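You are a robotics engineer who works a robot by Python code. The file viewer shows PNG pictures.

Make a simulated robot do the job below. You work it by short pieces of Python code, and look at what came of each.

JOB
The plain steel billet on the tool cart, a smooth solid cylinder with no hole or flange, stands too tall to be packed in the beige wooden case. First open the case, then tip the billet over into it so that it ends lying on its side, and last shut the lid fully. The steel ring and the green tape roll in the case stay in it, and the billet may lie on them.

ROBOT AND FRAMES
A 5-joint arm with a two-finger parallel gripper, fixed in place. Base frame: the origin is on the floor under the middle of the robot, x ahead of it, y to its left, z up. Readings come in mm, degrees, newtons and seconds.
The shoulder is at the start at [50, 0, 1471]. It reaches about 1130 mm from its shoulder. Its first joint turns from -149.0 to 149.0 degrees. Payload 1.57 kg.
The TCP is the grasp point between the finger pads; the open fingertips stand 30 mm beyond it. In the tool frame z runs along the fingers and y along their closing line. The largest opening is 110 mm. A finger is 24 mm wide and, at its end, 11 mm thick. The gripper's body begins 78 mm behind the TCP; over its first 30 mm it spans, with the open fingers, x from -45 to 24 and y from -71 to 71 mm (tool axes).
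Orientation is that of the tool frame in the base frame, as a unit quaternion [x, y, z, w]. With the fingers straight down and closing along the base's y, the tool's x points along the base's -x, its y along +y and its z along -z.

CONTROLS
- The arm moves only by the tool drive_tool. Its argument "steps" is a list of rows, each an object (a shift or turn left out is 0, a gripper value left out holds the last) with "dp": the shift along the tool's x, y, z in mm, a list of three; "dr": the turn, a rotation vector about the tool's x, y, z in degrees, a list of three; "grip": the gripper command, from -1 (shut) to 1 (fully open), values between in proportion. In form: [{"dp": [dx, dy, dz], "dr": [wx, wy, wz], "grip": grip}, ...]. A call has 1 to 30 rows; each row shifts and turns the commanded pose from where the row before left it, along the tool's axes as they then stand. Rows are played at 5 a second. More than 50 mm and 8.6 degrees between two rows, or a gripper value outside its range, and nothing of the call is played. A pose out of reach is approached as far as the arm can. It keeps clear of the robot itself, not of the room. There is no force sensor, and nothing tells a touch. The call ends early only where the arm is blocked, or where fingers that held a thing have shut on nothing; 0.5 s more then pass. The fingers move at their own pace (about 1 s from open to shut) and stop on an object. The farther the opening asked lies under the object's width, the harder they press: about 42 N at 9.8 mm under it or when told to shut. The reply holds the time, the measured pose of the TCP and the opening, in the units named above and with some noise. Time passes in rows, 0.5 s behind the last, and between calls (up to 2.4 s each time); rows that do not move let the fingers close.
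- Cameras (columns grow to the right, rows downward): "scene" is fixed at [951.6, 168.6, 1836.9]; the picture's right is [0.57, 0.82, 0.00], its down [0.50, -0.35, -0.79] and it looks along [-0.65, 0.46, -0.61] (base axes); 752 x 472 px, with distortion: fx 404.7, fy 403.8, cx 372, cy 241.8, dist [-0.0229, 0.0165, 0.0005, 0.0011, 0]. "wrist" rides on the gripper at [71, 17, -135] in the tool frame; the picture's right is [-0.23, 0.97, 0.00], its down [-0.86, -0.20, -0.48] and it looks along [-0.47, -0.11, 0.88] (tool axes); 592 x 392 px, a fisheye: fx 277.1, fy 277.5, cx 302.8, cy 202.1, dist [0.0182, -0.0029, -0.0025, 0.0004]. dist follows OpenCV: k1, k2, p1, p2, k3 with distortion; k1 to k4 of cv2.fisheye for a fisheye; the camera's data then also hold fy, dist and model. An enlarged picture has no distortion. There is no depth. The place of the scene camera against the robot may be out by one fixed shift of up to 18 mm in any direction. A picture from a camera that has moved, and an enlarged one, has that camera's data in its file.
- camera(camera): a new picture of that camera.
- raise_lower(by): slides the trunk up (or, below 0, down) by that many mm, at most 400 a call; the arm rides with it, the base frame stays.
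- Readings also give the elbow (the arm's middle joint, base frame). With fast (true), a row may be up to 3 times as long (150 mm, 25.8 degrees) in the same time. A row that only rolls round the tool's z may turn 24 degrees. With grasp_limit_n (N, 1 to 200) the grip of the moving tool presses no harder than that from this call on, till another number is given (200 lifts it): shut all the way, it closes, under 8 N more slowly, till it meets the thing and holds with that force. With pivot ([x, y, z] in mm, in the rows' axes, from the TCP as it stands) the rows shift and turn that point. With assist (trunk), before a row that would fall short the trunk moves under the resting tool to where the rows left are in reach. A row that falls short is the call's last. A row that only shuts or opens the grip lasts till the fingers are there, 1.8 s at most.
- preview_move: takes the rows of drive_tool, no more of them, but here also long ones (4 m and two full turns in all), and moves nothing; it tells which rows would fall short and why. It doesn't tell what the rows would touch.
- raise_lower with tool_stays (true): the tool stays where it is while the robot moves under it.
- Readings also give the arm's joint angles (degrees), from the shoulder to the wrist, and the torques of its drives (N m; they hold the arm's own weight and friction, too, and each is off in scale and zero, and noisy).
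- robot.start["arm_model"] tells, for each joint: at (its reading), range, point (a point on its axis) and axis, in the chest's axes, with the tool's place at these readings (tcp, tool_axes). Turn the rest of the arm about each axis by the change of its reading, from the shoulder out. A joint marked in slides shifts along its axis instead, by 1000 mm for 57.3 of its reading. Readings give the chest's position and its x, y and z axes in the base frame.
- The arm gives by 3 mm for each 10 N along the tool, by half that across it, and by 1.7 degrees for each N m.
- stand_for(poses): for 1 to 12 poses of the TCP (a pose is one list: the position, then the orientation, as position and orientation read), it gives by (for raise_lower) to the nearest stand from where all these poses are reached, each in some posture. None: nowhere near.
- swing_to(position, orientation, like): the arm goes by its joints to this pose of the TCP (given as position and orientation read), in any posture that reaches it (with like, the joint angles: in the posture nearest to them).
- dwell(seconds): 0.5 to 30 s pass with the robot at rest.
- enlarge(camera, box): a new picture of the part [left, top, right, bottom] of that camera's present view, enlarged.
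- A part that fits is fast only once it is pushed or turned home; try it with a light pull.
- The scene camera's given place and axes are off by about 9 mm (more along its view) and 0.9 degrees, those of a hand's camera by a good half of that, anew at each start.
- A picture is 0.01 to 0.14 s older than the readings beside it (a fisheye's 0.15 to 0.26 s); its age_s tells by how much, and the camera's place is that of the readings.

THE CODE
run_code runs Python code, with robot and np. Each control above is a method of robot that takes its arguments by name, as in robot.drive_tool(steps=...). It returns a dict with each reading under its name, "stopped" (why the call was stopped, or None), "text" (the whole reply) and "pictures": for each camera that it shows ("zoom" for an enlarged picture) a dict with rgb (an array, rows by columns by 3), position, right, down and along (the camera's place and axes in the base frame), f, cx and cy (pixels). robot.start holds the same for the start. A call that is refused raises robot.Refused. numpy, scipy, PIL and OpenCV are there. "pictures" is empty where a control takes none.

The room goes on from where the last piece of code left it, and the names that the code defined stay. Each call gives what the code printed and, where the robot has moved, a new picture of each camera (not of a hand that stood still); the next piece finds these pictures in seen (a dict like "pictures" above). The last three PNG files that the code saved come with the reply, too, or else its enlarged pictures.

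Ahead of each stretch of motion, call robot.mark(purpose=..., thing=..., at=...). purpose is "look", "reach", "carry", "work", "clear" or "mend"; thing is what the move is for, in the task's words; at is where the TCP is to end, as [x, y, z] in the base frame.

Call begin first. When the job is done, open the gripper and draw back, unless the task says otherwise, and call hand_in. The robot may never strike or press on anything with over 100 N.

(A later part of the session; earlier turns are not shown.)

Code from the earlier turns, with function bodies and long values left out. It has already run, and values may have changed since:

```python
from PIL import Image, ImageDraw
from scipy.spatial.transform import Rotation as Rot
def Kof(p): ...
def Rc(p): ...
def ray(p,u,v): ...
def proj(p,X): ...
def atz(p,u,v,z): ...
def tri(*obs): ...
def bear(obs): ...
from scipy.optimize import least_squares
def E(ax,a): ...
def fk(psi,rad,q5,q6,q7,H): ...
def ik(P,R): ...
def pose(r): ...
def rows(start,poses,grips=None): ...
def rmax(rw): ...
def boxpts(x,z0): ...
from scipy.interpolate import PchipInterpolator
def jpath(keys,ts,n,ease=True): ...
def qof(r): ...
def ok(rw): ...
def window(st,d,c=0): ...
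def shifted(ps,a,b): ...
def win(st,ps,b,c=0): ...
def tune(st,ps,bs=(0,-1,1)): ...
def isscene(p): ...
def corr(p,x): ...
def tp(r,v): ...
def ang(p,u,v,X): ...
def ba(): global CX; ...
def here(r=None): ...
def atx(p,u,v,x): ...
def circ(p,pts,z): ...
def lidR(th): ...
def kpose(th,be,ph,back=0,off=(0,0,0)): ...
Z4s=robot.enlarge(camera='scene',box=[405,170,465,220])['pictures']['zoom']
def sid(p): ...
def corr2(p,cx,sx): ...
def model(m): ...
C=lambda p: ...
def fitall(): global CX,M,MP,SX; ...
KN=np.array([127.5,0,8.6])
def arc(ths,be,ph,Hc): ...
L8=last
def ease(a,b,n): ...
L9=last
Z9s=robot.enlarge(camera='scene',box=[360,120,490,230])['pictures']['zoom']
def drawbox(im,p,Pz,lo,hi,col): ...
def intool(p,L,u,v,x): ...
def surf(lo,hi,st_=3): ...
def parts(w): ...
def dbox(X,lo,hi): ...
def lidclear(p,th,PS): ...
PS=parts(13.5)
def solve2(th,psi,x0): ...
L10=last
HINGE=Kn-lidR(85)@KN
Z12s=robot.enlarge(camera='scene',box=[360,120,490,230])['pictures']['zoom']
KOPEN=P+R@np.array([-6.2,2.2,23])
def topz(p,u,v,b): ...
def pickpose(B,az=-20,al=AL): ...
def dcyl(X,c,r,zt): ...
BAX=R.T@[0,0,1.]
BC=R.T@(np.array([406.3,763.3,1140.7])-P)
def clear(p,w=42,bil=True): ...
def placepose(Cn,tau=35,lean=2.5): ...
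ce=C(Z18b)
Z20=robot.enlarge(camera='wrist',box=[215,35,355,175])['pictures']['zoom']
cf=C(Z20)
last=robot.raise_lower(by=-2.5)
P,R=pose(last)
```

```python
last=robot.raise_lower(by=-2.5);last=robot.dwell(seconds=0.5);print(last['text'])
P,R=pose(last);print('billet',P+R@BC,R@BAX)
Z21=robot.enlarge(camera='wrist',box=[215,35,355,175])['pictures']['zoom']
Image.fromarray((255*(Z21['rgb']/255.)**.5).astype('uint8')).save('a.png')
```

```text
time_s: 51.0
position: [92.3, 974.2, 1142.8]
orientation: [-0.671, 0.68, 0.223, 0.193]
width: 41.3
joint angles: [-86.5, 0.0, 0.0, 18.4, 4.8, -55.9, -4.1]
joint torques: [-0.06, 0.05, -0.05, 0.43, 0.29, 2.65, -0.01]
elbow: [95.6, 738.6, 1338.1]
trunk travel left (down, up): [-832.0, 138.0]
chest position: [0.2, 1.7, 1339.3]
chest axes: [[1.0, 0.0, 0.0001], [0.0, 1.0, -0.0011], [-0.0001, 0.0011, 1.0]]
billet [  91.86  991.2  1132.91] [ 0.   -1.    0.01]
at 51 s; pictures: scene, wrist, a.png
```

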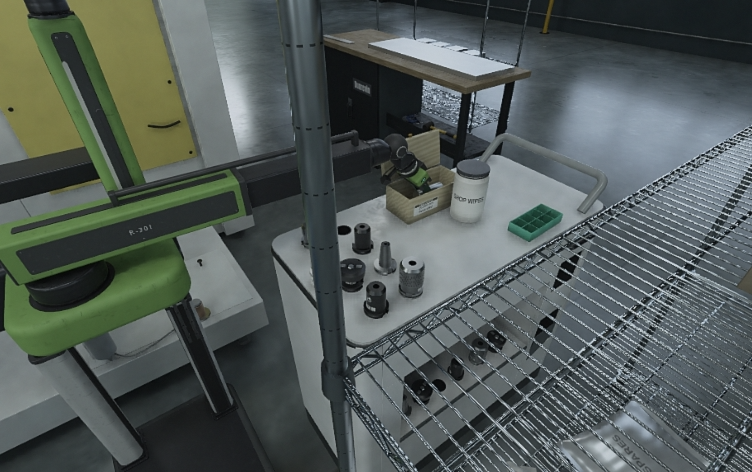

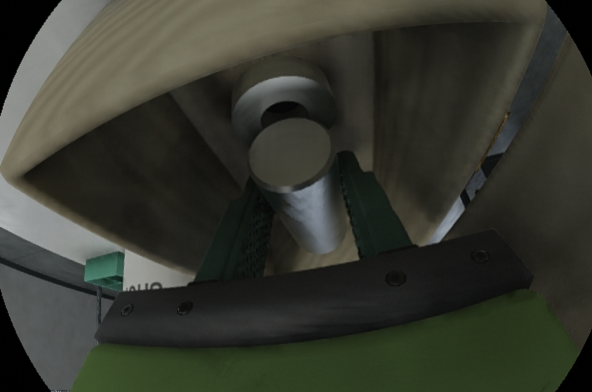

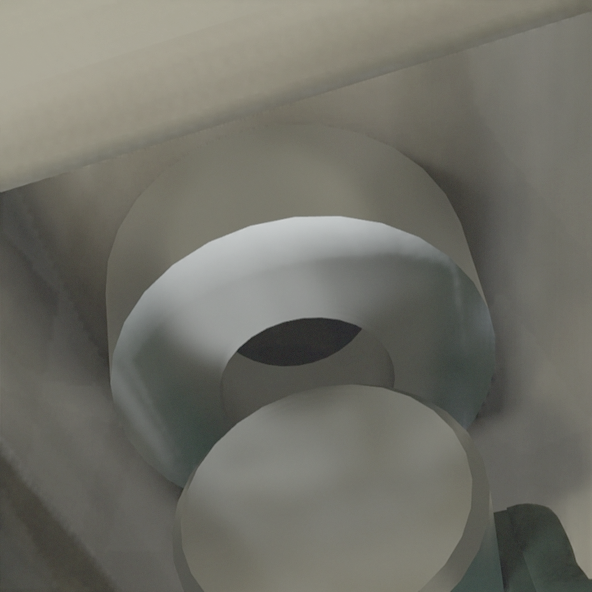

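```python
cg=C(Z21);cz=C(robot.enlarge(camera='wrist',box=[220,105,390,275])['pictures']['zoom'])
def circy(p,pts,y):
    X=[]
    for u,v in pts:o,w=ray(p,u,v);X.append((o+w*(y-o[1])/w[1])[[0,2]])
    X=np.array(X);f=least_squares(lambda c:np.linalg.norm(X-c[:2],axis=1)-c[2],np.r_[X.mean(0),20]);return f.x,round(np.abs(f.fun).max(),2)
for y in (934,938,942,946):print(y,'outer',circy(cz,[(104,215),(128,275),(175,305),(235,310),(310,291),(370,245),(398,185),(392,135),(365,93)],y),'face',circy(cz,[(111,195),(140,120),(200,73),(265,60),(340,82),(381,150),(350,240),(285,280),(215,289),(140,260)],y-2),'far',circy(cz,[(280,487),(305,505),(345,512),(385,502),(415,477),(430,445)],y+98.5))
for z in (1110,1113,1116):print(z,circ(cg,[(111,385),(130,313),(195,250),(310,216),(410,233),(472,280),(496,350),(480,410),(135,450)],z),circ(cg,[(220,390),(236,352),(275,326),(315,318),(362,328),(395,378)],z))
print(cg['position'],Z21['position'])
```

```text
934 outer (array([  92.58, 1144.23,   19.22]), np.float64(0.27)) face (array([  92.49, 1144.19,   17.48]), np.float64(0.4)) far (array([  92.93, 1141.13,   19.73]), np.float64(0.11))
938 outer (array([  93.07, 1141.06,   20.07]), np.float64(0.29)) face (array([  92.98, 1140.94,   18.27]), np.float64(0.42)) far (array([  93.17, 1139.55,   20.15]), np.float64(0.11))
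942 outer (array([  93.55, 1137.89,   20.92]), np.float64(0.3)) face (array([  93.47, 1137.7 ,   19.06]), np.float64(0.44)) far (array([  93.41, 1137.97,   20.57]), np.float64(0.11))
946 outer (array([  94.03, 1134.72,   21.77]), np.float64(0.31)) face (array([  93.95, 1134.46,   19.85]), np.float64(0.46)) far (array([  93.64, 1136.38,   20.98]), np.float64(0.11))
1110 (array([ 93.77, 948.48,  28.21]), np.float64(0.08210605546097938)) (array([ 93.74, 948.56,  12.96]), np.float64(0.04603430275296816))
1113 (array([ 93.43, 945.51,  27.41]), np.float64(0.07978235937629563)) (array([ 93.4 , 945.59,  12.6 ]), np.float64(0.044731478987737106))
1116 (array([ 93.09, 942.53,  26.61]), np.float64(0.07745866329475959)) (array([ 93.05, 942.61,  12.23]), np.float64(0.04342865521628525))
[  81.68  843.43 1216.  ] [  80.6  838.1 1216.2]
at 51 s; pictures: 409_zoom.png
```

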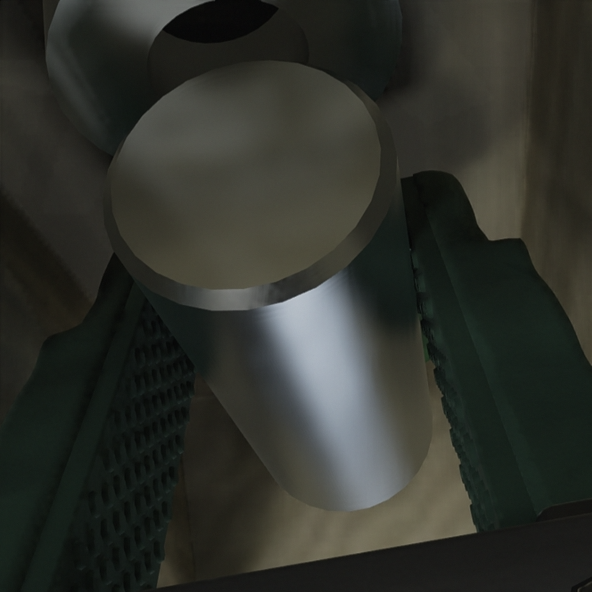

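```python
last=robot.raise_lower(by=-2.5);last=robot.dwell(seconds=0.5);print(last['text'])
P,R=pose(last);print('billet',P+R@BC,R@BAX,clear((P,R),52))
Z22=robot.enlarge(camera='wrist',box=[215,35,355,175])['pictures']['zoom']
Z22s=robot.enlarge(camera='scene',box=[380,150,465,225])['pictures']['zoom']
Image.fromarray((255*(Z22['rgb']/255.)**.5).astype('uint8')).save('a.png');Image.fromarray((255*(Z22s['rgb']/255.)**.6).astype('uint8')).save('b.png')
```

```text
time_s: 52.1
position: [92.4, 973.8, 1141.3]
orientation: [-0.668, 0.68, 0.227, 0.199]
width: 41.3
joint angles: [-86.5, 0.0, 0.0, 18.2, 4.8, -55.2, -4.1]
joint torques: [-0.09, 0.05, -0.05, -0.63, 0.3, 1.1, -0.06]
elbow: [95.2, 738.9, 1339.3]
trunk travel left (down, up): [-830.0, 140.0]
chest position: [-0.0, 1.3, 1336.8]
chest axes: [[1.0, 0.0, 0.0001], [0.0, 1.0, -0.0006], [-0.0001, 0.0006, 1.0]]
billet [  92.06  990.94 1131.66] [-0. -1. -0.] (51, 8, np.float64(5.8), 1110)
at 52 s; pictures: scene, wrist, a.png, b.png
```

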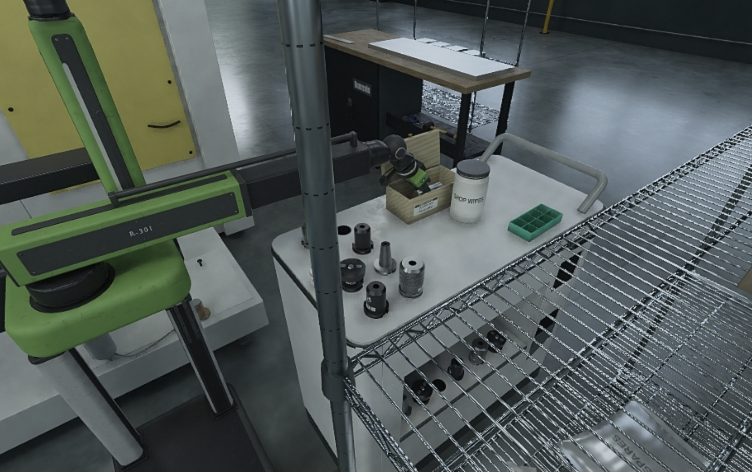

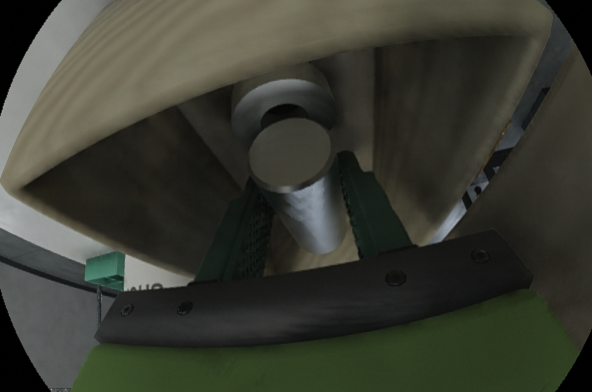

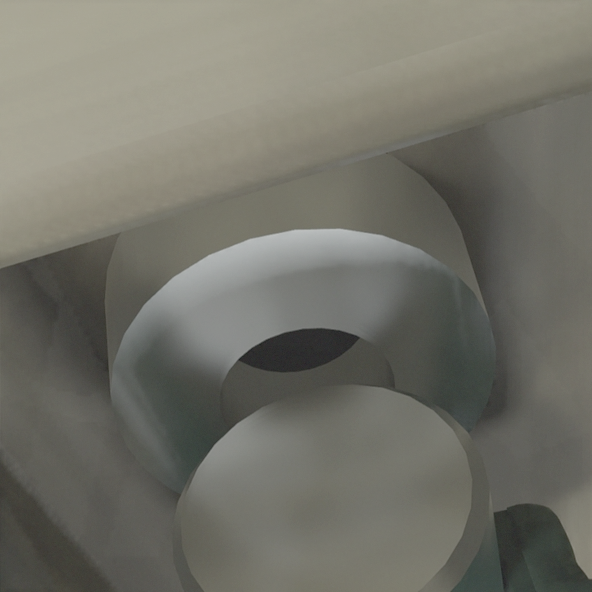

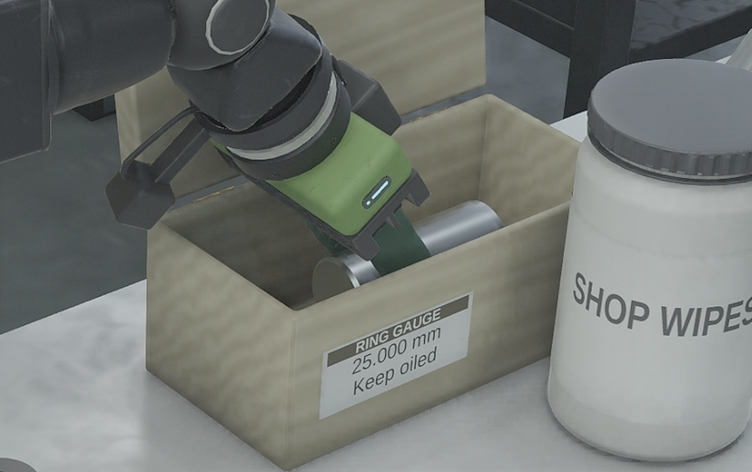

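```python
robot.mark(purpose='clear',thing='steel billet',at=[92.,974.,1219.])
last=robot.drive_tool(steps=[{'grip':-0.2},{'grip':-0.13},{'grip':-0.05},{},{}]);print(last['text'])
Z23=robot.enlarge(camera='wrist',box=[200,60,410,275])['pictures']['zoom']
Z23s=robot.enlarge(camera='scene',box=[380,150,465,225])['pictures']['zoom']
Image.fromarray((255*(Z23['rgb']/255.)**.5).astype('uint8')).save('a.png');Image.fromarray((255*(Z23s['rgb']/255.)**.6).astype('uint8')).save('b.png')
```

```text
time_s: 53.7
position: [92.8, 974.1, 1138.7]
orientation: [-0.67, 0.68, 0.225, 0.197]
width: 52.4
joint angles: [-86.5, 0.0, 0.0, 18.3, 4.7, -55.6, -4.1]
joint torques: [-0.05, 0.05, -0.05, 0.27, 0.09, 0.8, 0.0]
elbow: [93.7, 738.3, 1334.2]
joints allow a turn about the tool's z of: [170.0, -160.0]
trunk travel left (down, up): [-830.0, 140.0]
chest position: [-0.8, -0.5, 1335.1]
chest axes: [[1.0, 0.0, 0.0002], [0.0, 1.0, -0.0001], [-0.0002, 0.0001, 1.0]]
at 54 s; pictures: scene, wrist, a.png, b.png
```

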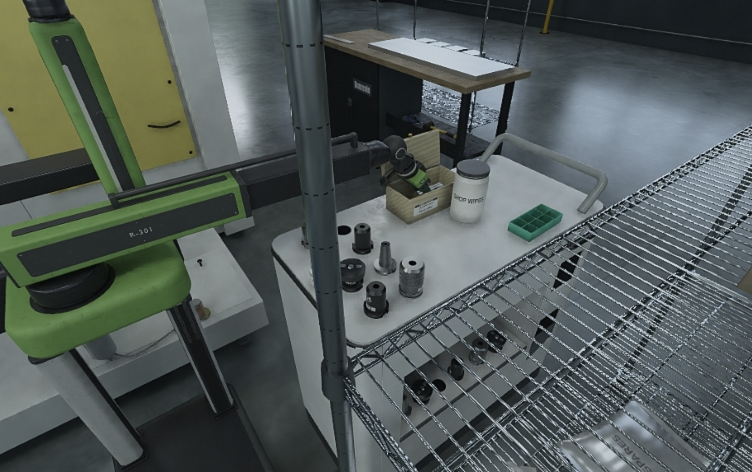

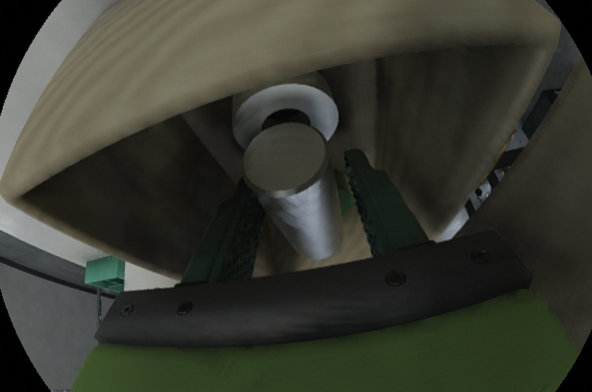

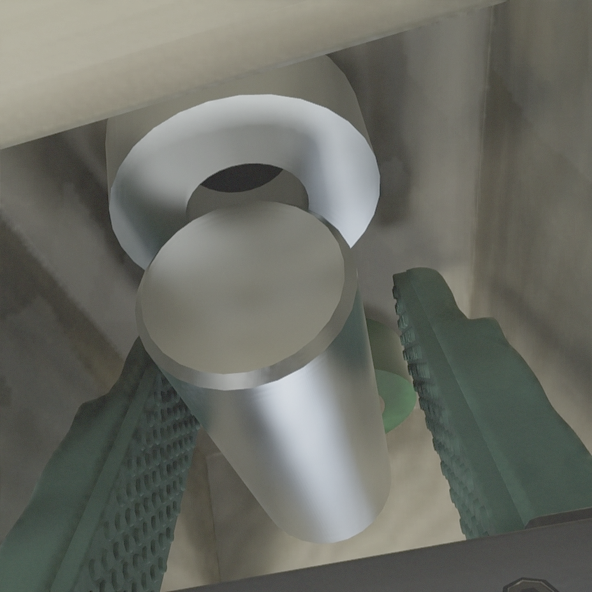

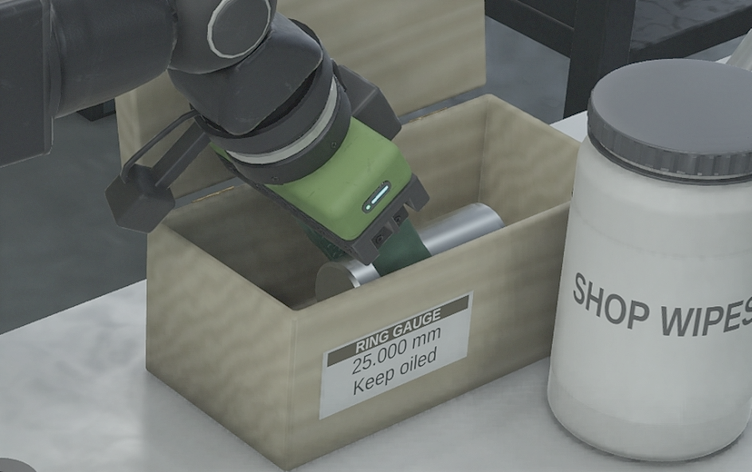

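```python
ims=[]
for i in range(2):
    last=robot.dwell(seconds=1.2);ims.append(robot.enlarge(camera='wrist',box=[200,60,410,275])['pictures']['zoom']['rgb'])
Image.fromarray((255*(np.hstack([Z23['rgb']]+ims)/255.)**.5).astype('uint8')).save('a.png')
```

```text
at 56 s; pictures: scene, wrist, a.png
```

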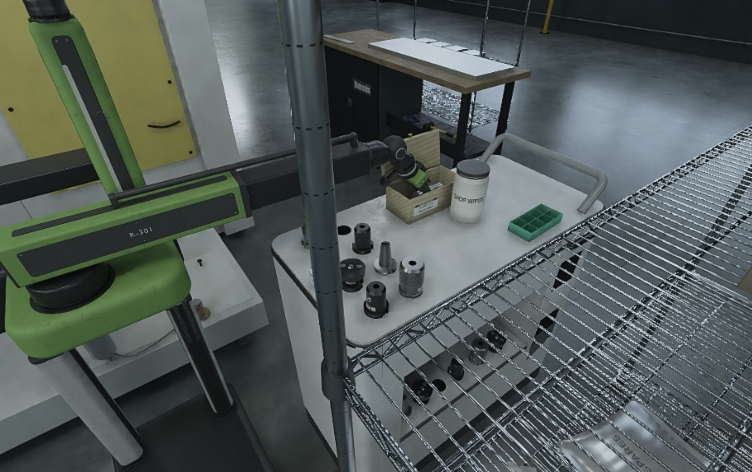

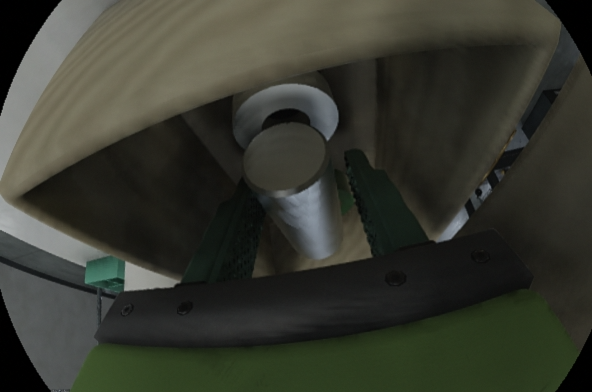

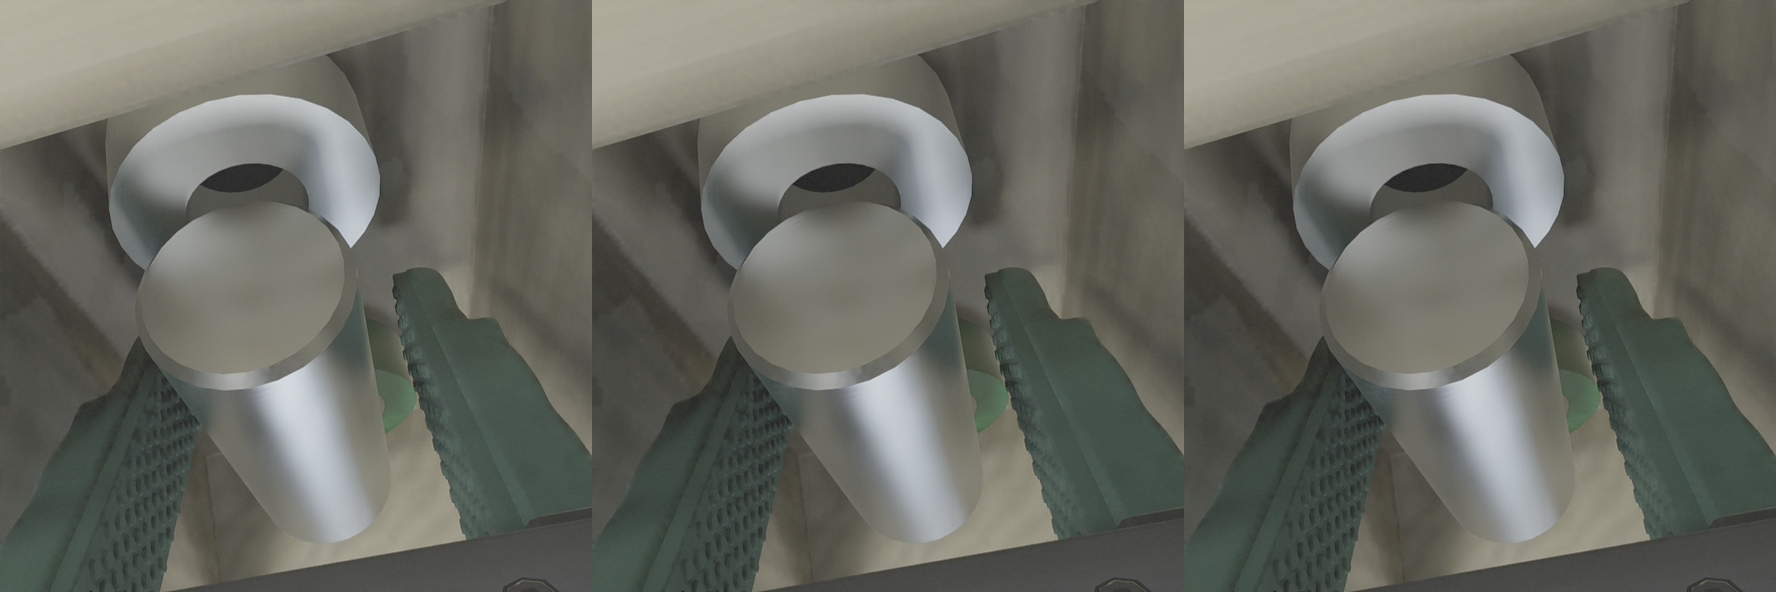

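```python
last=robot.raise_lower(by=81);print(last['text']);L24=last
Z24s=robot.enlarge(camera='scene',box=[360,120,490,230])['pictures']['zoom']
print(proj(C(Z24s),KOPEN),HINGE,HINGE+lidR(99.5)@KN)
G=np.array([-6,0,23.]);TH=99.5
qa=here();st=fk(*qa);Hc=qa[5]
x=solve2(TH,95.5,[88,22]);xg=x;qk=ik(*kpose(TH,*x));print(x,qk,lidclear(kpose(TH,*x),TH,parts(14)))
# above the knob: same wrist place, tips 22 mm higher
def above(h):
    f=least_squares(lambda x:[ik(*kpose(TH,*x,off=(h,0,-h*.17)))[5]-Hc,(ik(*kpose(TH,*x,off=(h,0,-h*.17)))[0]-95.5)*13],xg).x;return ik(*kpose(TH,*f,off=(h,0,-h*.17)))
qu=above(20);print(qu)
keys=[qa,[86.3,785,0,-38,-25,Hc],[88,745,-8,-20,-85,Hc],[92.5,735,-20,-16.5,-135,Hc],qu]
Q=jpath(keys,[0,.24,.53,.8,1],30,False);ps=[fk(*q) for q in Q];gr=np.linspace(-.05,-.48,30)
for p,g in list(zip(ps,gr))[1::2]:print(p[0],clear(p,(g+1)*55,False))
print(rmax(rows(st,ps)))
```

```text
time_s: 57.6
position: [93.1, 973.4, 1219.7]
orientation: [-0.67, 0.68, 0.225, 0.197]
width: 52.4
joint angles: [-86.6, 0.0, 0.0, 18.3, 4.7, -55.5, -4.1]
joint torques: [-0.58, 0.05, -0.04, 0.34, 0.1, 0.76, 0.01]
elbow: [95.9, 733.8, 1415.3]
trunk travel left (down, up): [-911.0, 59.0]
chest position: [-1.1, 1.0, 1415.6]
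chest axes: [[1.0, 0.0, 0.0002], [0.0, 1.0, -0.0001], [-0.0002, 0.0001, 1.0]]
[[311.25  67.6 ]] [  29.96  975.52 1181.48] [   0.44  975.31 1305.81]
[88.82 24.12] [  95.5   742.86  -22.63  -25.68 -165.55 1415.6 ] {'box': 17.9, 'body': 33.8, 'fing': 2.3, 'cam': 125.1}
[  95.5   734.34  -27.41  -21.23 -160.95 1415.6 ]
[  99.8  972.7 1232.6] (44, 29, np.float64(23.3), 1203)
[ 105.64  971.71 1246.1 ] (39, 36, np.float64(39.9), 1214)
[ 110.33  970.83 1260.32] (36, 38, np.float64(56.9), 1226)
[ 113.91  970.48 1275.24] (34, 41, np.float64(71.6), 1238)
[ 113.55  970.61 1292.56] (43, 42, np.float64(83.7), 1252)
[ 109.3   970.25 1310.45] (65, 44, np.float64(94.6), 1268)
[ 102.45  969.1  1325.79] (79, 50, np.float64(108.4), 1284)
[  94.74  967.59 1335.29] (82, 57, np.float64(119.9), 1295)
[  83.18  966.29 1341.03] (90, 50, np.float64(123.4), 1302)
[  66.42  965.16 1346.09] (104, 42, np.float64(128.0), 1309)
[  47.86  964.12 1349.95] (121, 36, np.float64(135.4), 1317)
[  31.08  963.29 1352.08] (137, 33, np.float64(140.9), 1324)
[  17.64  961.91 1350.83] (148, 32, np.float64(144.1), 1327)
[   6.65  959.24 1345.98] (156, 30, np.float64(143.8), 1327)
[  -2.16  955.58 1339.09] (163, 22, np.float64(140.4), 1315)
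(30, np.float64(9.52923249404518), np.float64(9.080453549064794))
at 58 s; pictures: scene, wrist, 425_zoom.png
```

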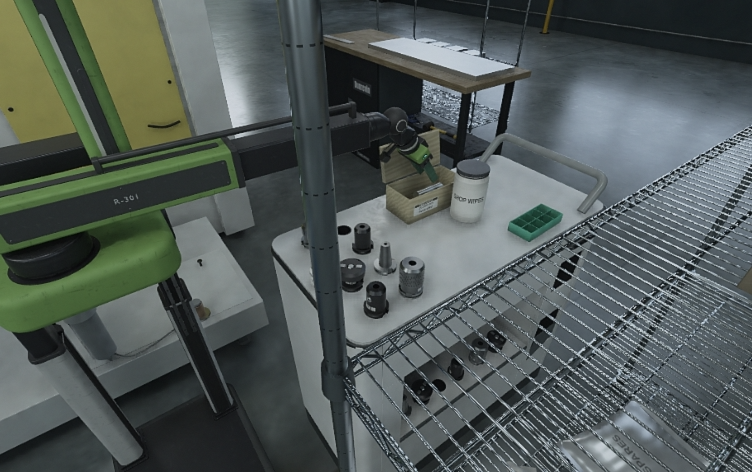

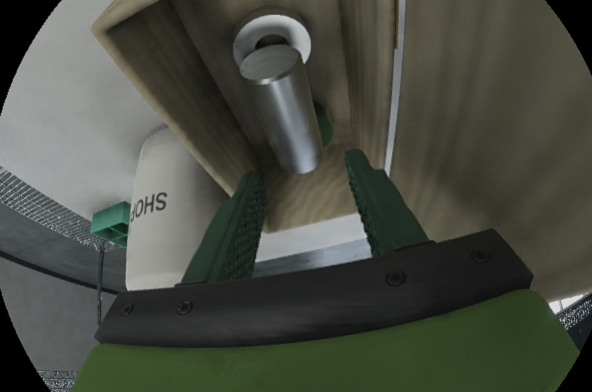

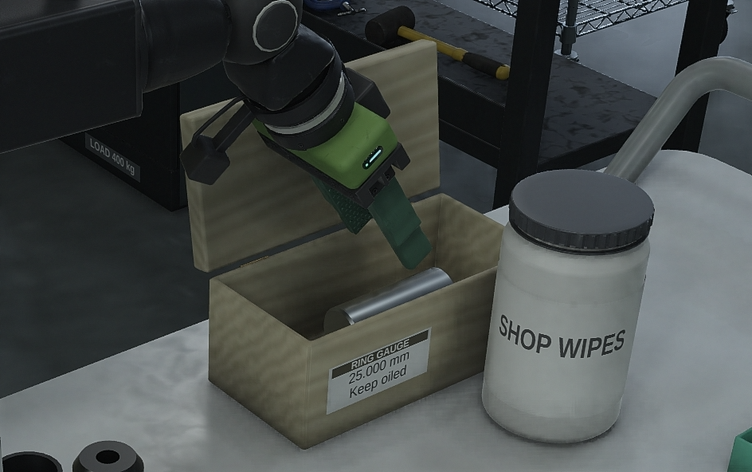

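```python
def resample(keys,ts,dmax=25,amax=7.8):
    f=PchipInterpolator(ts,np.array(keys,float));u=np.linspace(0,1,400);pp=[fk(*q) for q in f(u)]
    c=np.r_[0,np.cumsum([max(np.linalg.norm(b[0]-a[0])/dmax,np.degrees(Rot.from_matrix(a[1].T@b[1]).magnitude())/amax) for a,b in zip(pp,pp[1:])])]
    w=np.r_[.4,.75,np.ones(max(int(np.ceil(c[-1]-2.3)),0)),.75,.4];t=np.cumsum(w)/w.sum()*c[-1]
    return [fk(*q) for q in f(np.interp(t,c,u))]
ps=resample(keys,[0,.24,.53,.8,1]);gr=np.linspace(-.05,-.5,len(ps))
ps=tune(st,ps,bs=(0,));rw=rows(st,ps,gr);print(rmax(rw))
robot.mark(purpose='reach',thing='lid of the wooden case',at=[float(x) for x in fk(*qk)[0]])
last=robot.drive_tool(steps=rw+[{}]);print(last['text']);cmd=ps[-1];L25=last;print(ik(*pose(last)),cmd[0])
P,R=pose(last);print(R.T@(KOPEN-P))
Z25=robot.enlarge(camera='wrist',box=[250,130,380,240])['pictures']['zoom'];print(proj(C(Z25),KOPEN))
Z25s=robot.enlarge(camera='scene',box=[365,105,445,170])['pictures']['zoom']
```

```text
b 0 [-2.96875, 2.34375]
(28, np.float64(13.158254249730627), np.float64(7.5227546515847825))
time_s: 64.3
position: [-1.0, 956.6, 1339.3]
orientation: [0.546, 0.601, 0.461, -0.358]
width: 28.5
joint angles: [-95.4, 0.0, 0.0, 12.3, -26.9, -21.0, -161.4]
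joint torques: [0.24, 0.05, -0.06, 0.46, -0.13, 1.28, -0.06]
elbow: [-9.4, 631.7, 1415.7]
joints allow a turn about the tool's z of: [330.0, -10.0]
trunk travel left (down, up): [-911.0, 59.0]
chest position: [-1.1, 0.9, 1415.6]
chest axes: [[1.0, 0.0, 0.0002], [0.0, 1.0, -0.0001], [-0.0002, 0.0001, 1.0]]
[  95.34  734.87  -26.77  -20.91 -161.54 1415.13] [  -2.16  955.58 1338.78]
[-24.88  -4.35  29.06]
[[251.77 400.61]]
at 64 s; pictures: scene, wrist, 437_zoom.png, 438_zoom.png
```

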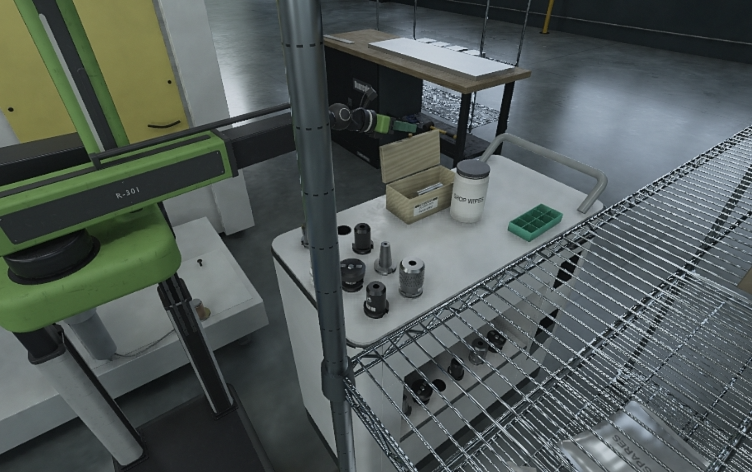

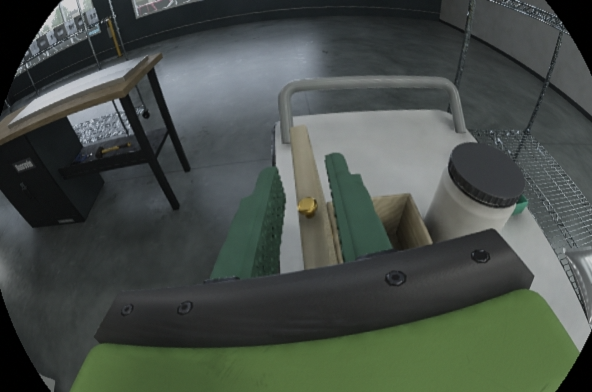

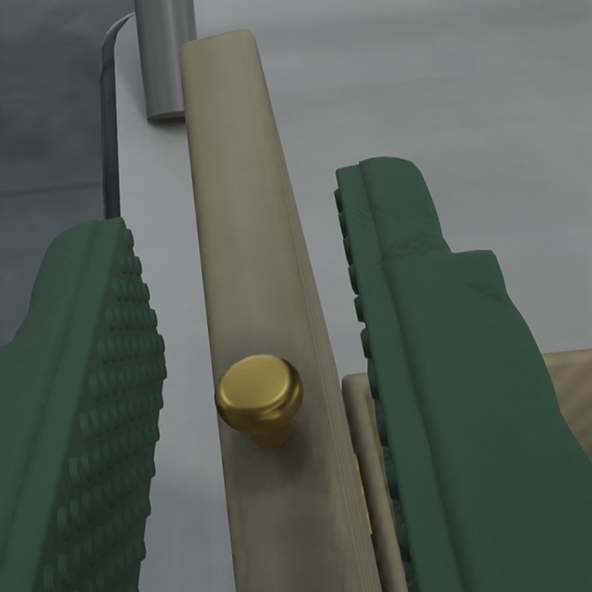

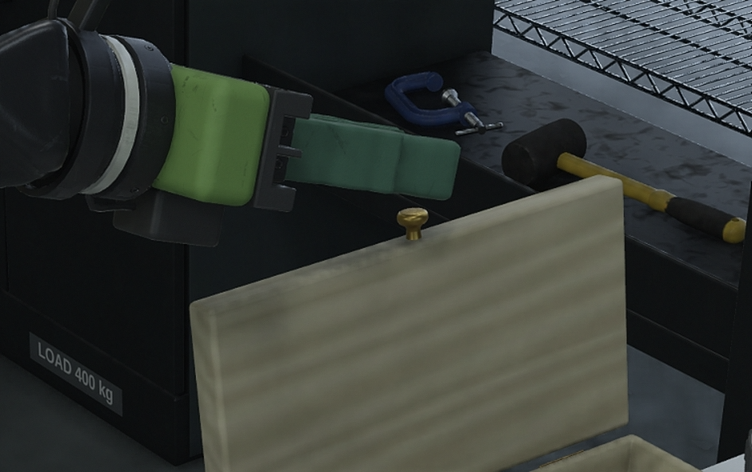

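```python
st=cmd;qa=ik(*st);qk2=qk.copy();qk2[1]+=1.5;qk2[5]=qa[5]
ps=tune(st,[fk(*q) for q in jpath([qa,qk2],[0,1],4)],bs=(0,));rw=rows(st,ps,[-.5,-.52,-.55,-.58]);print(rmax(rw),ps[-1][0])
last=robot.drive_tool(steps=rw+[{},{'grip':-1},{},{},{}],grasp_limit_n=10);print(last['text']);cmd=ps[-1];L26=last
P,R=pose(last);print(R.T@(KOPEN-P))
Z26=robot.enlarge(camera='wrist',box=[250,130,380,240])['pictures']['zoom']
Z26s=robot.enlarge(camera='scene',box=[365,105,445,170])['pictures']['zoom']
```

```text
b 0 [-4.84375, 4.84375]
(4, np.float64(5.60936096203554), np.float64(1.4428373756626687)) [  -2.41  958.25 1320.11]
time_s: 67.1
position: [-1.4, 958.4, 1320.2]
orientation: [0.564, 0.618, 0.436, -0.332]
width: 13.6
joint angles: [-95.5, 0.0, 0.0, 12.8, -22.9, -25.6, -165.1]
joint torques: [-0.79, 0.06, -0.04, 0.86, -0.21, 1.54, 0.03]
elbow: [-13.7, 642.6, 1413.2]
joints allow a turn about the tool's z of: [330.0, 0.0]
trunk travel left (down, up): [-911.0, 59.0]
chest position: [-1.1, 1.0, 1415.6]
chest axes: [[1.0, 0.0, 0.0002], [0.0, 1.0, -0.0001], [-0.0002, 0.0001, 1.0]]
[-5.8  -0.72 21.89]
at 67 s; pictures: scene, wrist, 450_zoom.png, 451_zoom.png
```

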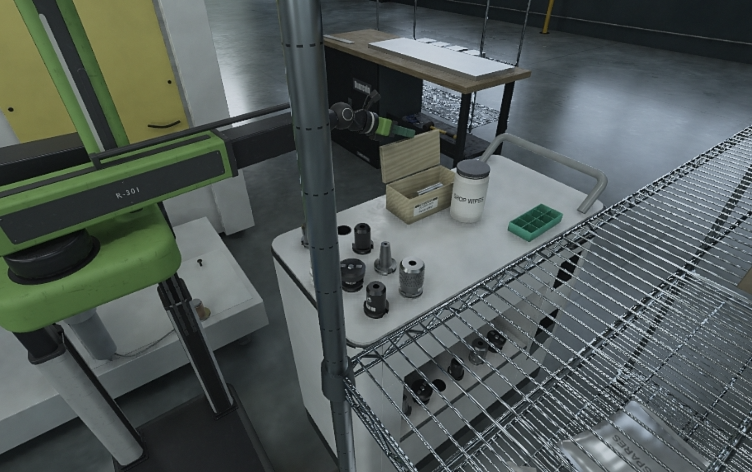

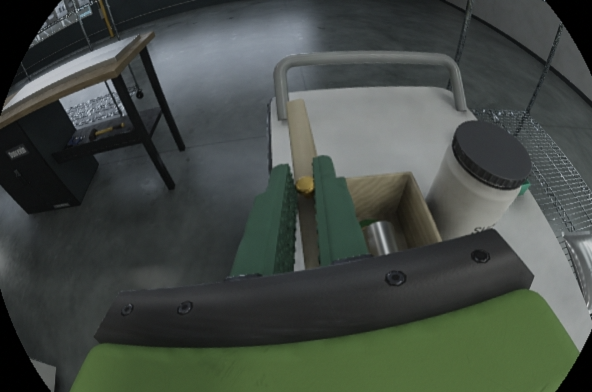

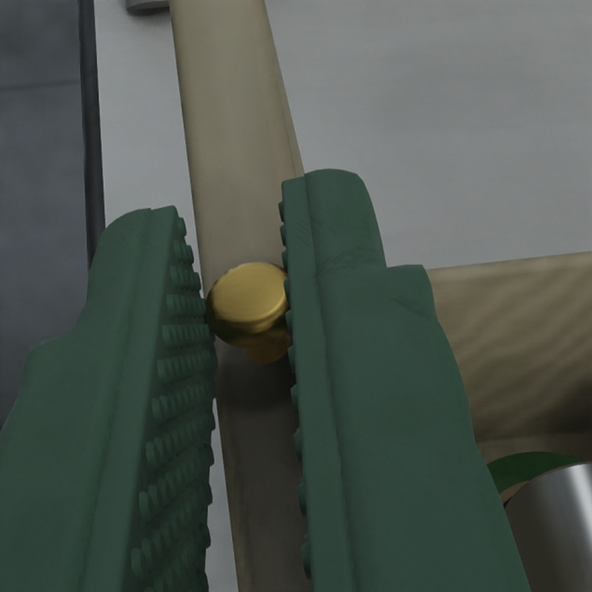

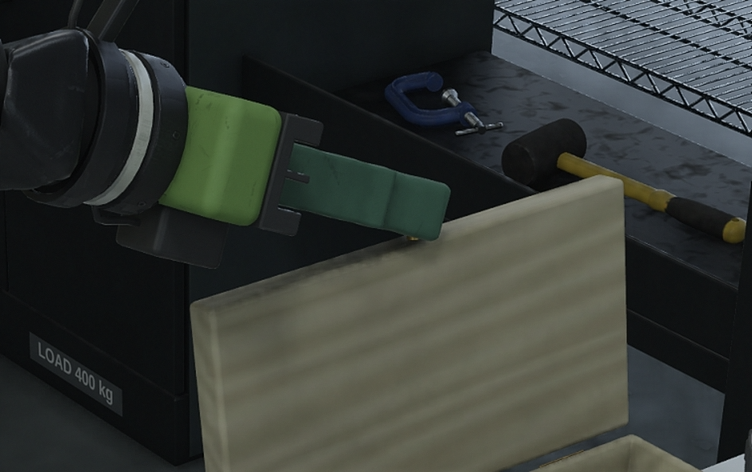

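```python
zl=MP['lab_bl'][2];Zl=robot.enlarge(camera='scene',box=[405,170,465,220])['pictures']['zoom']
a0=atz(C(Z4s),164,436,zl);a1=atz(C(Z9s),325,414.5,zl);a2=atz(C(Z12s),327,415,zl);print(a1-a0,a2-a0)
g=np.array([-5.7,0,23.]);KS=np.array([tp(L8,g)+a2-a0,tp(L9,g)+a2-a1,tp(L10,g),tp(L26,g)]);print(KS)
f=least_squares(lambda c:np.linalg.norm(KS[:,[0,2]]-c[:2],axis=1)-c[2],[30,1182,128]);print(f.x,f.fun)
ang0=np.degrees(np.arctan2(KS[:,2]-f.x[1],KS[:,0]-f.x[0]));print(ang0)
HINGE=np.array([f.x[0],976.8,f.x[1]]);KN=np.array([KS[0,0]-f.x[0],0,KS[0,2]-f.x[1]]);G=g;TH=ang0[3]-ang0[0];print(KN,TH)
st=pose(last);st=(st[0]*.5+cmd[0]*.5,cmd[1]);Hc=ik(*st)[5]
xs=solve2(TH,95.5,[88,24]);print(xs,kpose(TH,*xs)[0],st[0])
lo=arc([0,10,20,30,40],30,9,Hc);print(np.array(lo))
fb=PchipInterpolator([0,10,20,30,40,60,80,TH],[a[1] for a in lo]+[63,73.5,xs[0]]);fp=PchipInterpolator([0,40,60,80,TH],[9,9.5,13,20,xs[1]])
def shut(th):
    b,p=float(fb(th)),float(fp(th));return least_squares(lambda x:[(ik(*kpose(th,*x))[5]-Hc)*30,x[0]-b,(x[1]-p)/.5],[b,p]).x
for th in (TH,90,80,70,60,50,40,30,20,10,0):
    x=shut(th);p=kpose(th,*x);X=p[0]+np.vstack(list(parts(26 if th==0 else 14).values()))@p[1].T;print(round(th),x,ik(*p),lidclear(p,th,PS),round(dcyl(X,(217,1049),52,1265)))
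```

```text
[3.25 0.33 0.  ] [4.62 1.1  0.  ]
[[ 162.96  979.02 1191.94]
 [ 110.66  976.48 1281.93]
 [  32.94  975.72 1309.06]
 [   1.29  977.08 1305.87]]
[  29.9  1174.87  134.14] [ 0.01 -0.04  0.08 -0.05]
[  7.31  52.97  88.7  102.32]
[133.06   0.    17.08] 95.00468202307741
[86.46 23.94] [  -1.01  957.91 1320.32] [  -1.9   958.33 1320.15]
[[ 0.   29.6   8.98]
 [10.   40.46  8.87]
 [20.   47.36  8.5 ]
 [30.   51.79  8.07]
 [40.   54.15  7.72]]
95 [86.46 23.94] [  95.5   744.07  -23.36  -25.78 -159.83 1415.33] {'box': 22.9, 'body': 38.8, 'fing': 7.6, 'cam': 130.1} 161
90 [81.59 23.04] [  95.42  744.39  -28.65  -26.49 -148.6  1415.33] {'box': 21.1, 'body': 37.3, 'fing': 7.6, 'cam': 128.3} 151
80 [73.31 20.28] [  94.94  746.64  -35.38  -28.42 -130.69 1415.33] {'box': 23.0, 'body': 32.4, 'fing': 7.6, 'cam': 122.8} 130
70 [67.  16.9] [  94.    750.04  -37.39  -30.32 -118.37 1415.33] {'box': 30.8, 'body': 26.4, 'fing': 7.7, 'cam': 116.7} 108
60 [61.99 13.46] [  92.76  754.62  -36.17  -32.18 -109.91 1415.33] {'box': 39.0, 'body': 20.3, 'fing': 7.7, 'cam': 111.9} 87
50 [58.31 10.67] [  91.08  759.62  -31.15  -33.6  -105.64 1415.33] {'box': 45.0, 'body': 15.7, 'fing': 7.8, 'cam': 109.1} 67
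40 [55.49  9.2 ] [  88.87  765.63  -22.05  -34.97 -105.54 1415.33] {'box': 49.6, 'body': 15.8, 'fing': 7.9, 'cam': 108.9} 52
30 [52.45  9.18] [  86.25  775.4    -9.97  -37.59 -108.3  1415.33] {'box': 54.9, 'body': 20.1, 'fing': 7.9, 'cam': 111.6} 39
20 [47.56  9.1 ] [  83.83  792.62    0.4   -42.87 -109.44 1415.33] {'box': 63.0, 'body': 28.4, 'fing': 7.9, 'cam': 116.7} 26
10 [40.47  9.03] [  81.51  820.06    9.1   -50.98 -109.09 1415.33] {'box': 73.9, 'body': 41.4, 'fing': 7.9, 'cam': 125.3} 17
0 [29.59  9.  ] [  79.34  866.16   16.05  -63.34 -107.27 1415.33] {'box': 88.3, 'body': 60.9, 'fing': 7.9, 'cam': 139.2} 8
at 67 s; pictures: 453_zoom.png
```

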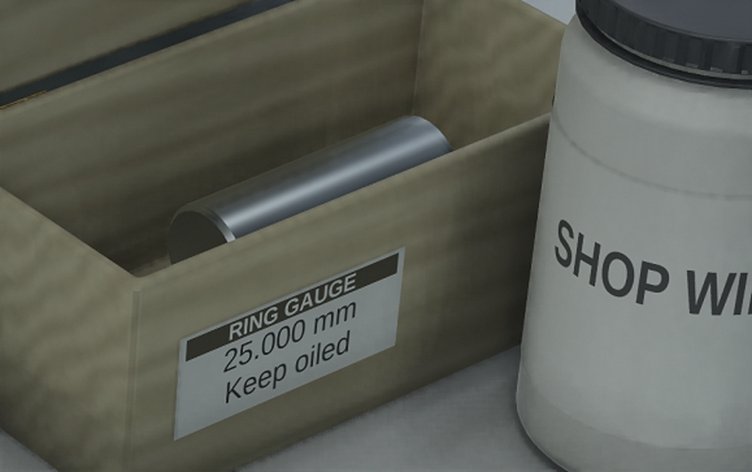

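```python
def spose(th):
    k=1-th/TH;return kpose(th,*shut(th),off=(-1.0*k,3.2*k,0))
ps=tune(st,[spose(th) for th in ease(TH,30,18)],bs=(0,));rw=rows(st,ps);print(rmax(rw))
robot.mark(purpose='work',thing='lid of the wooden case',at=[float(x) for x in spose(0)[0]])
last=robot.drive_tool(steps=rw+[{}]);print(last['text']);cmd=ps[-1];L27=last;print(cmd[0])
Z27=robot.enlarge(camera='wrist',box=[250,130,380,240])['pictures']['zoom']
Z27s=robot.enlarge(camera='scene',box=[360,120,490,230])['pictures']['zoom']
```

```text
b 0 [-4.21875, 1.40625]
(18, np.float64(10.69312448199118), np.float64(7.925900490143407))
time_s: 71.2
position: [135.0, 961.0, 1271.2]
orientation: [0.882, 0.152, 0.161, -0.416]
width: 13.6
joint angles: [-86.4, 0.0, 0.0, 14.7, -10.3, -37.8, -108.0]
joint torques: [0.14, 0.06, -0.05, 1.72, -0.2, 1.34, 0.02]
elbow: [93.7, 677.8, 1413.9]
joints allow a turn about the tool's z of: [280.0, -60.0]
trunk travel left (down, up): [-911.0, 59.0]
chest position: [-1.0, 0.7, 1415.6]
chest axes: [[1.0, 0.0, 0.0001], [0.0, 1.0, 0.0001], [-0.0001, -0.0001, 1.0]]
[ 137.51  962.46 1270.59]
at 71 s; pictures: scene, wrist, 464_zoom.png, 465_zoom.png
```

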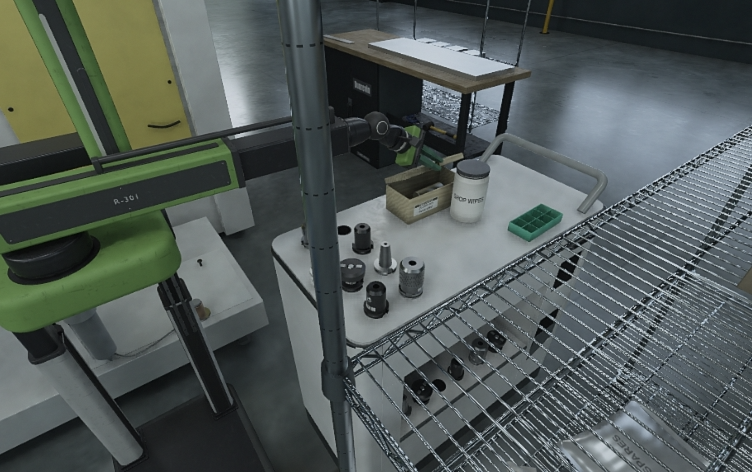

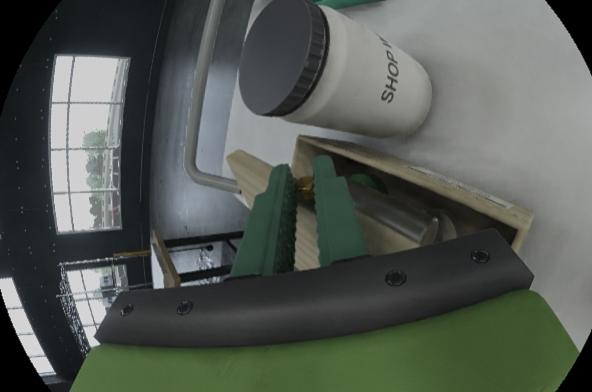

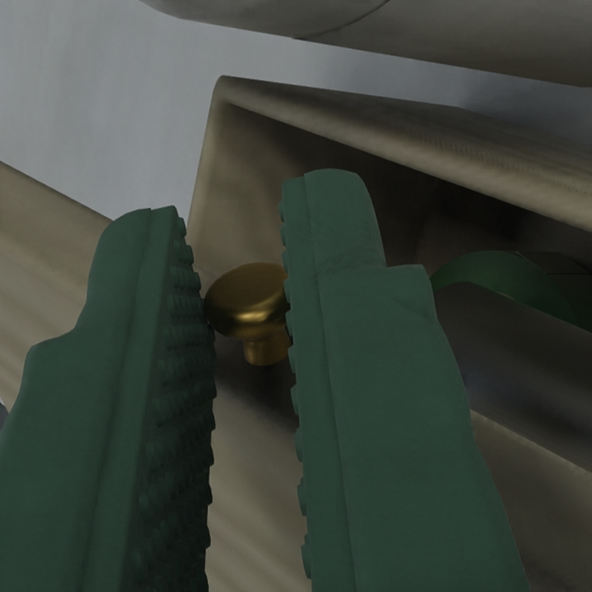

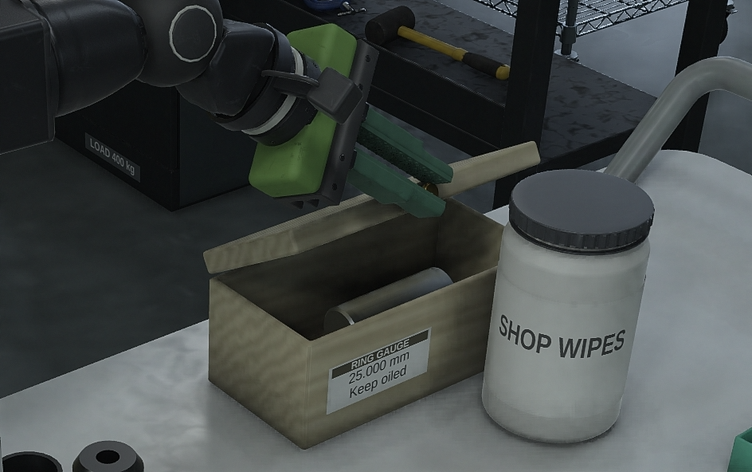

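```python
st=cmd;Hc=ik(*st)[5]
def spose2(th):
    k=1-th/TH;return kpose(th,*shut(th),off=(-0.7*max(th,0)/30,3.6*k,-0.6*max(th,0)/30))
ps=[spose2(th) for th in ease(30,-0.8,15)];w=win(st,ps,0);print(w);assert w and w[0]<-.6 and w[1]>.6
rw=rows(st,ps);print(rmax(rw))
last=robot.drive_tool(steps=rw+[{}]);print(last['text']);cmd=ps[-1];L28=last;print(cmd[0],tp(last,G))
Z28=robot.enlarge(camera='wrist',box=[200,90,500,280])['pictures']['zoom']
Z28s=robot.enlarge(camera='scene',box=[380,150,480,230])['pictures']['zoom']
```

```text
[-1.40625, 3.28125]
(15, np.float64(6.034498990703915), np.float64(3.2362827854706824))
time_s: 74.6
position: [170.1, 971.2, 1210.7]
orientation: [0.964, 0.024, -0.087, -0.251]
width: 13.6
joint angles: [-79.2, 0.0, 0.0, 20.1, 17.2, -64.1, -107.5]
joint torques: [2.93, 0.05, -0.05, 1.53, -0.09, 1.02, 0.0]
elbow: [194.1, 755.4, 1412.2]
joints allow a turn about the tool's z of: [280.0, -60.0]
trunk travel left (down, up): [-911.0, 59.0]
chest position: [-1.4, 0.9, 1415.8]
chest axes: [[1.0, 0.0, 0.0005], [0.0, 1.0, 0.0], [-0.0005, 0.0, 1.0]]
[ 172.74  970.78 1209.  ] [ 160.36  981.72 1191.83]
at 75 s; pictures: scene, wrist, 477_zoom.png, 478_zoom.png
```

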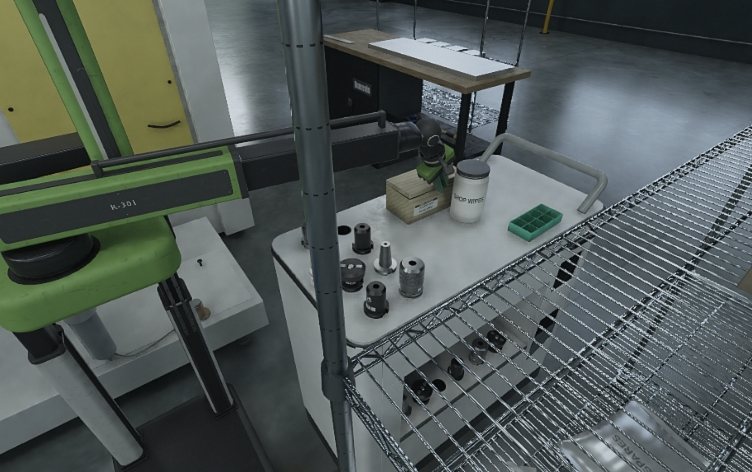

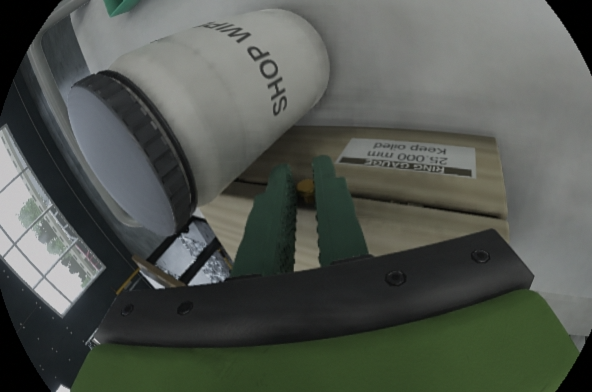

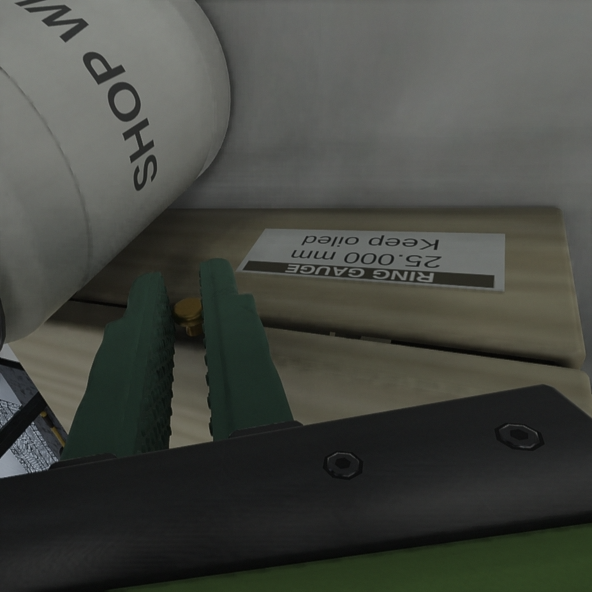

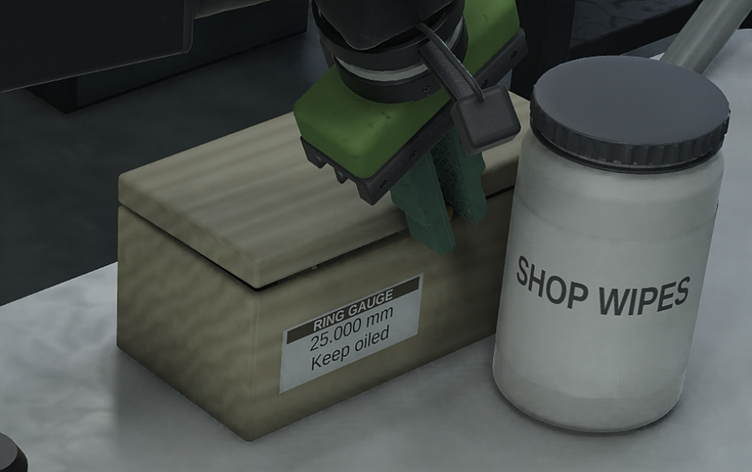

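```python
st=cmd
ps=[kpose(th,*shut(th),off=(o,3.4,0)) for th,o in((-1.4,-.8),(-2.0,-1.6),(-2.4,-2.2))];rw=rows(st,ps);print(rmax(rw),ok(rw),ik(*ps[-1]))
last=robot.drive_tool(steps=rw+[{},{}]);print(last['text']);cmd=ps[-1];L29=last;print(cmd[0],tp(last,G))
Z29=robot.enlarge(camera='wrist',box=[200,90,500,280])['pictures']['zoom']
Z29s=robot.enlarge(camera='scene',box=[380,150,480,230])['pictures']['zoom']
Z29t=robot.enlarge(camera='scene',box=[405,170,465,220])['pictures']['zoom']
```

```text
(3, np.float64(1.4122267972216886), np.float64(1.103991665127919)) True [  79.    882.12   17.63  -66.59 -106.67 1413.68]
time_s: 75.6
position: [170.7, 972.0, 1207.9]
orientation: [0.968, 0.017, -0.097, -0.232]
width: 13.6
joint angles: [-79.0, 0.0, 0.0, 20.7, 17.8, -66.5, -106.7]
joint torques: [0.5, 0.06, -0.05, -0.86, -0.03, -0.34, -0.03]
elbow: [202.3, 764.6, 1416.3]
joints allow a turn about the tool's z of: [270.0, -60.0]
trunk travel left (down, up): [-911.0, 59.0]
chest position: [0.2, 0.1, 1415.1]
chest axes: [[1.0, 0.0, 0.0003], [0.0, 1.0, 0.0003], [-0.0003, -0.0003, 1.0]]
[ 171.45  971.37 1205.53] [ 160.61  981.81 1188.83]
at 76 s; pictures: scene, wrist, 482_zoom.png, 483_zoom.png, 484_zoom.png
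```

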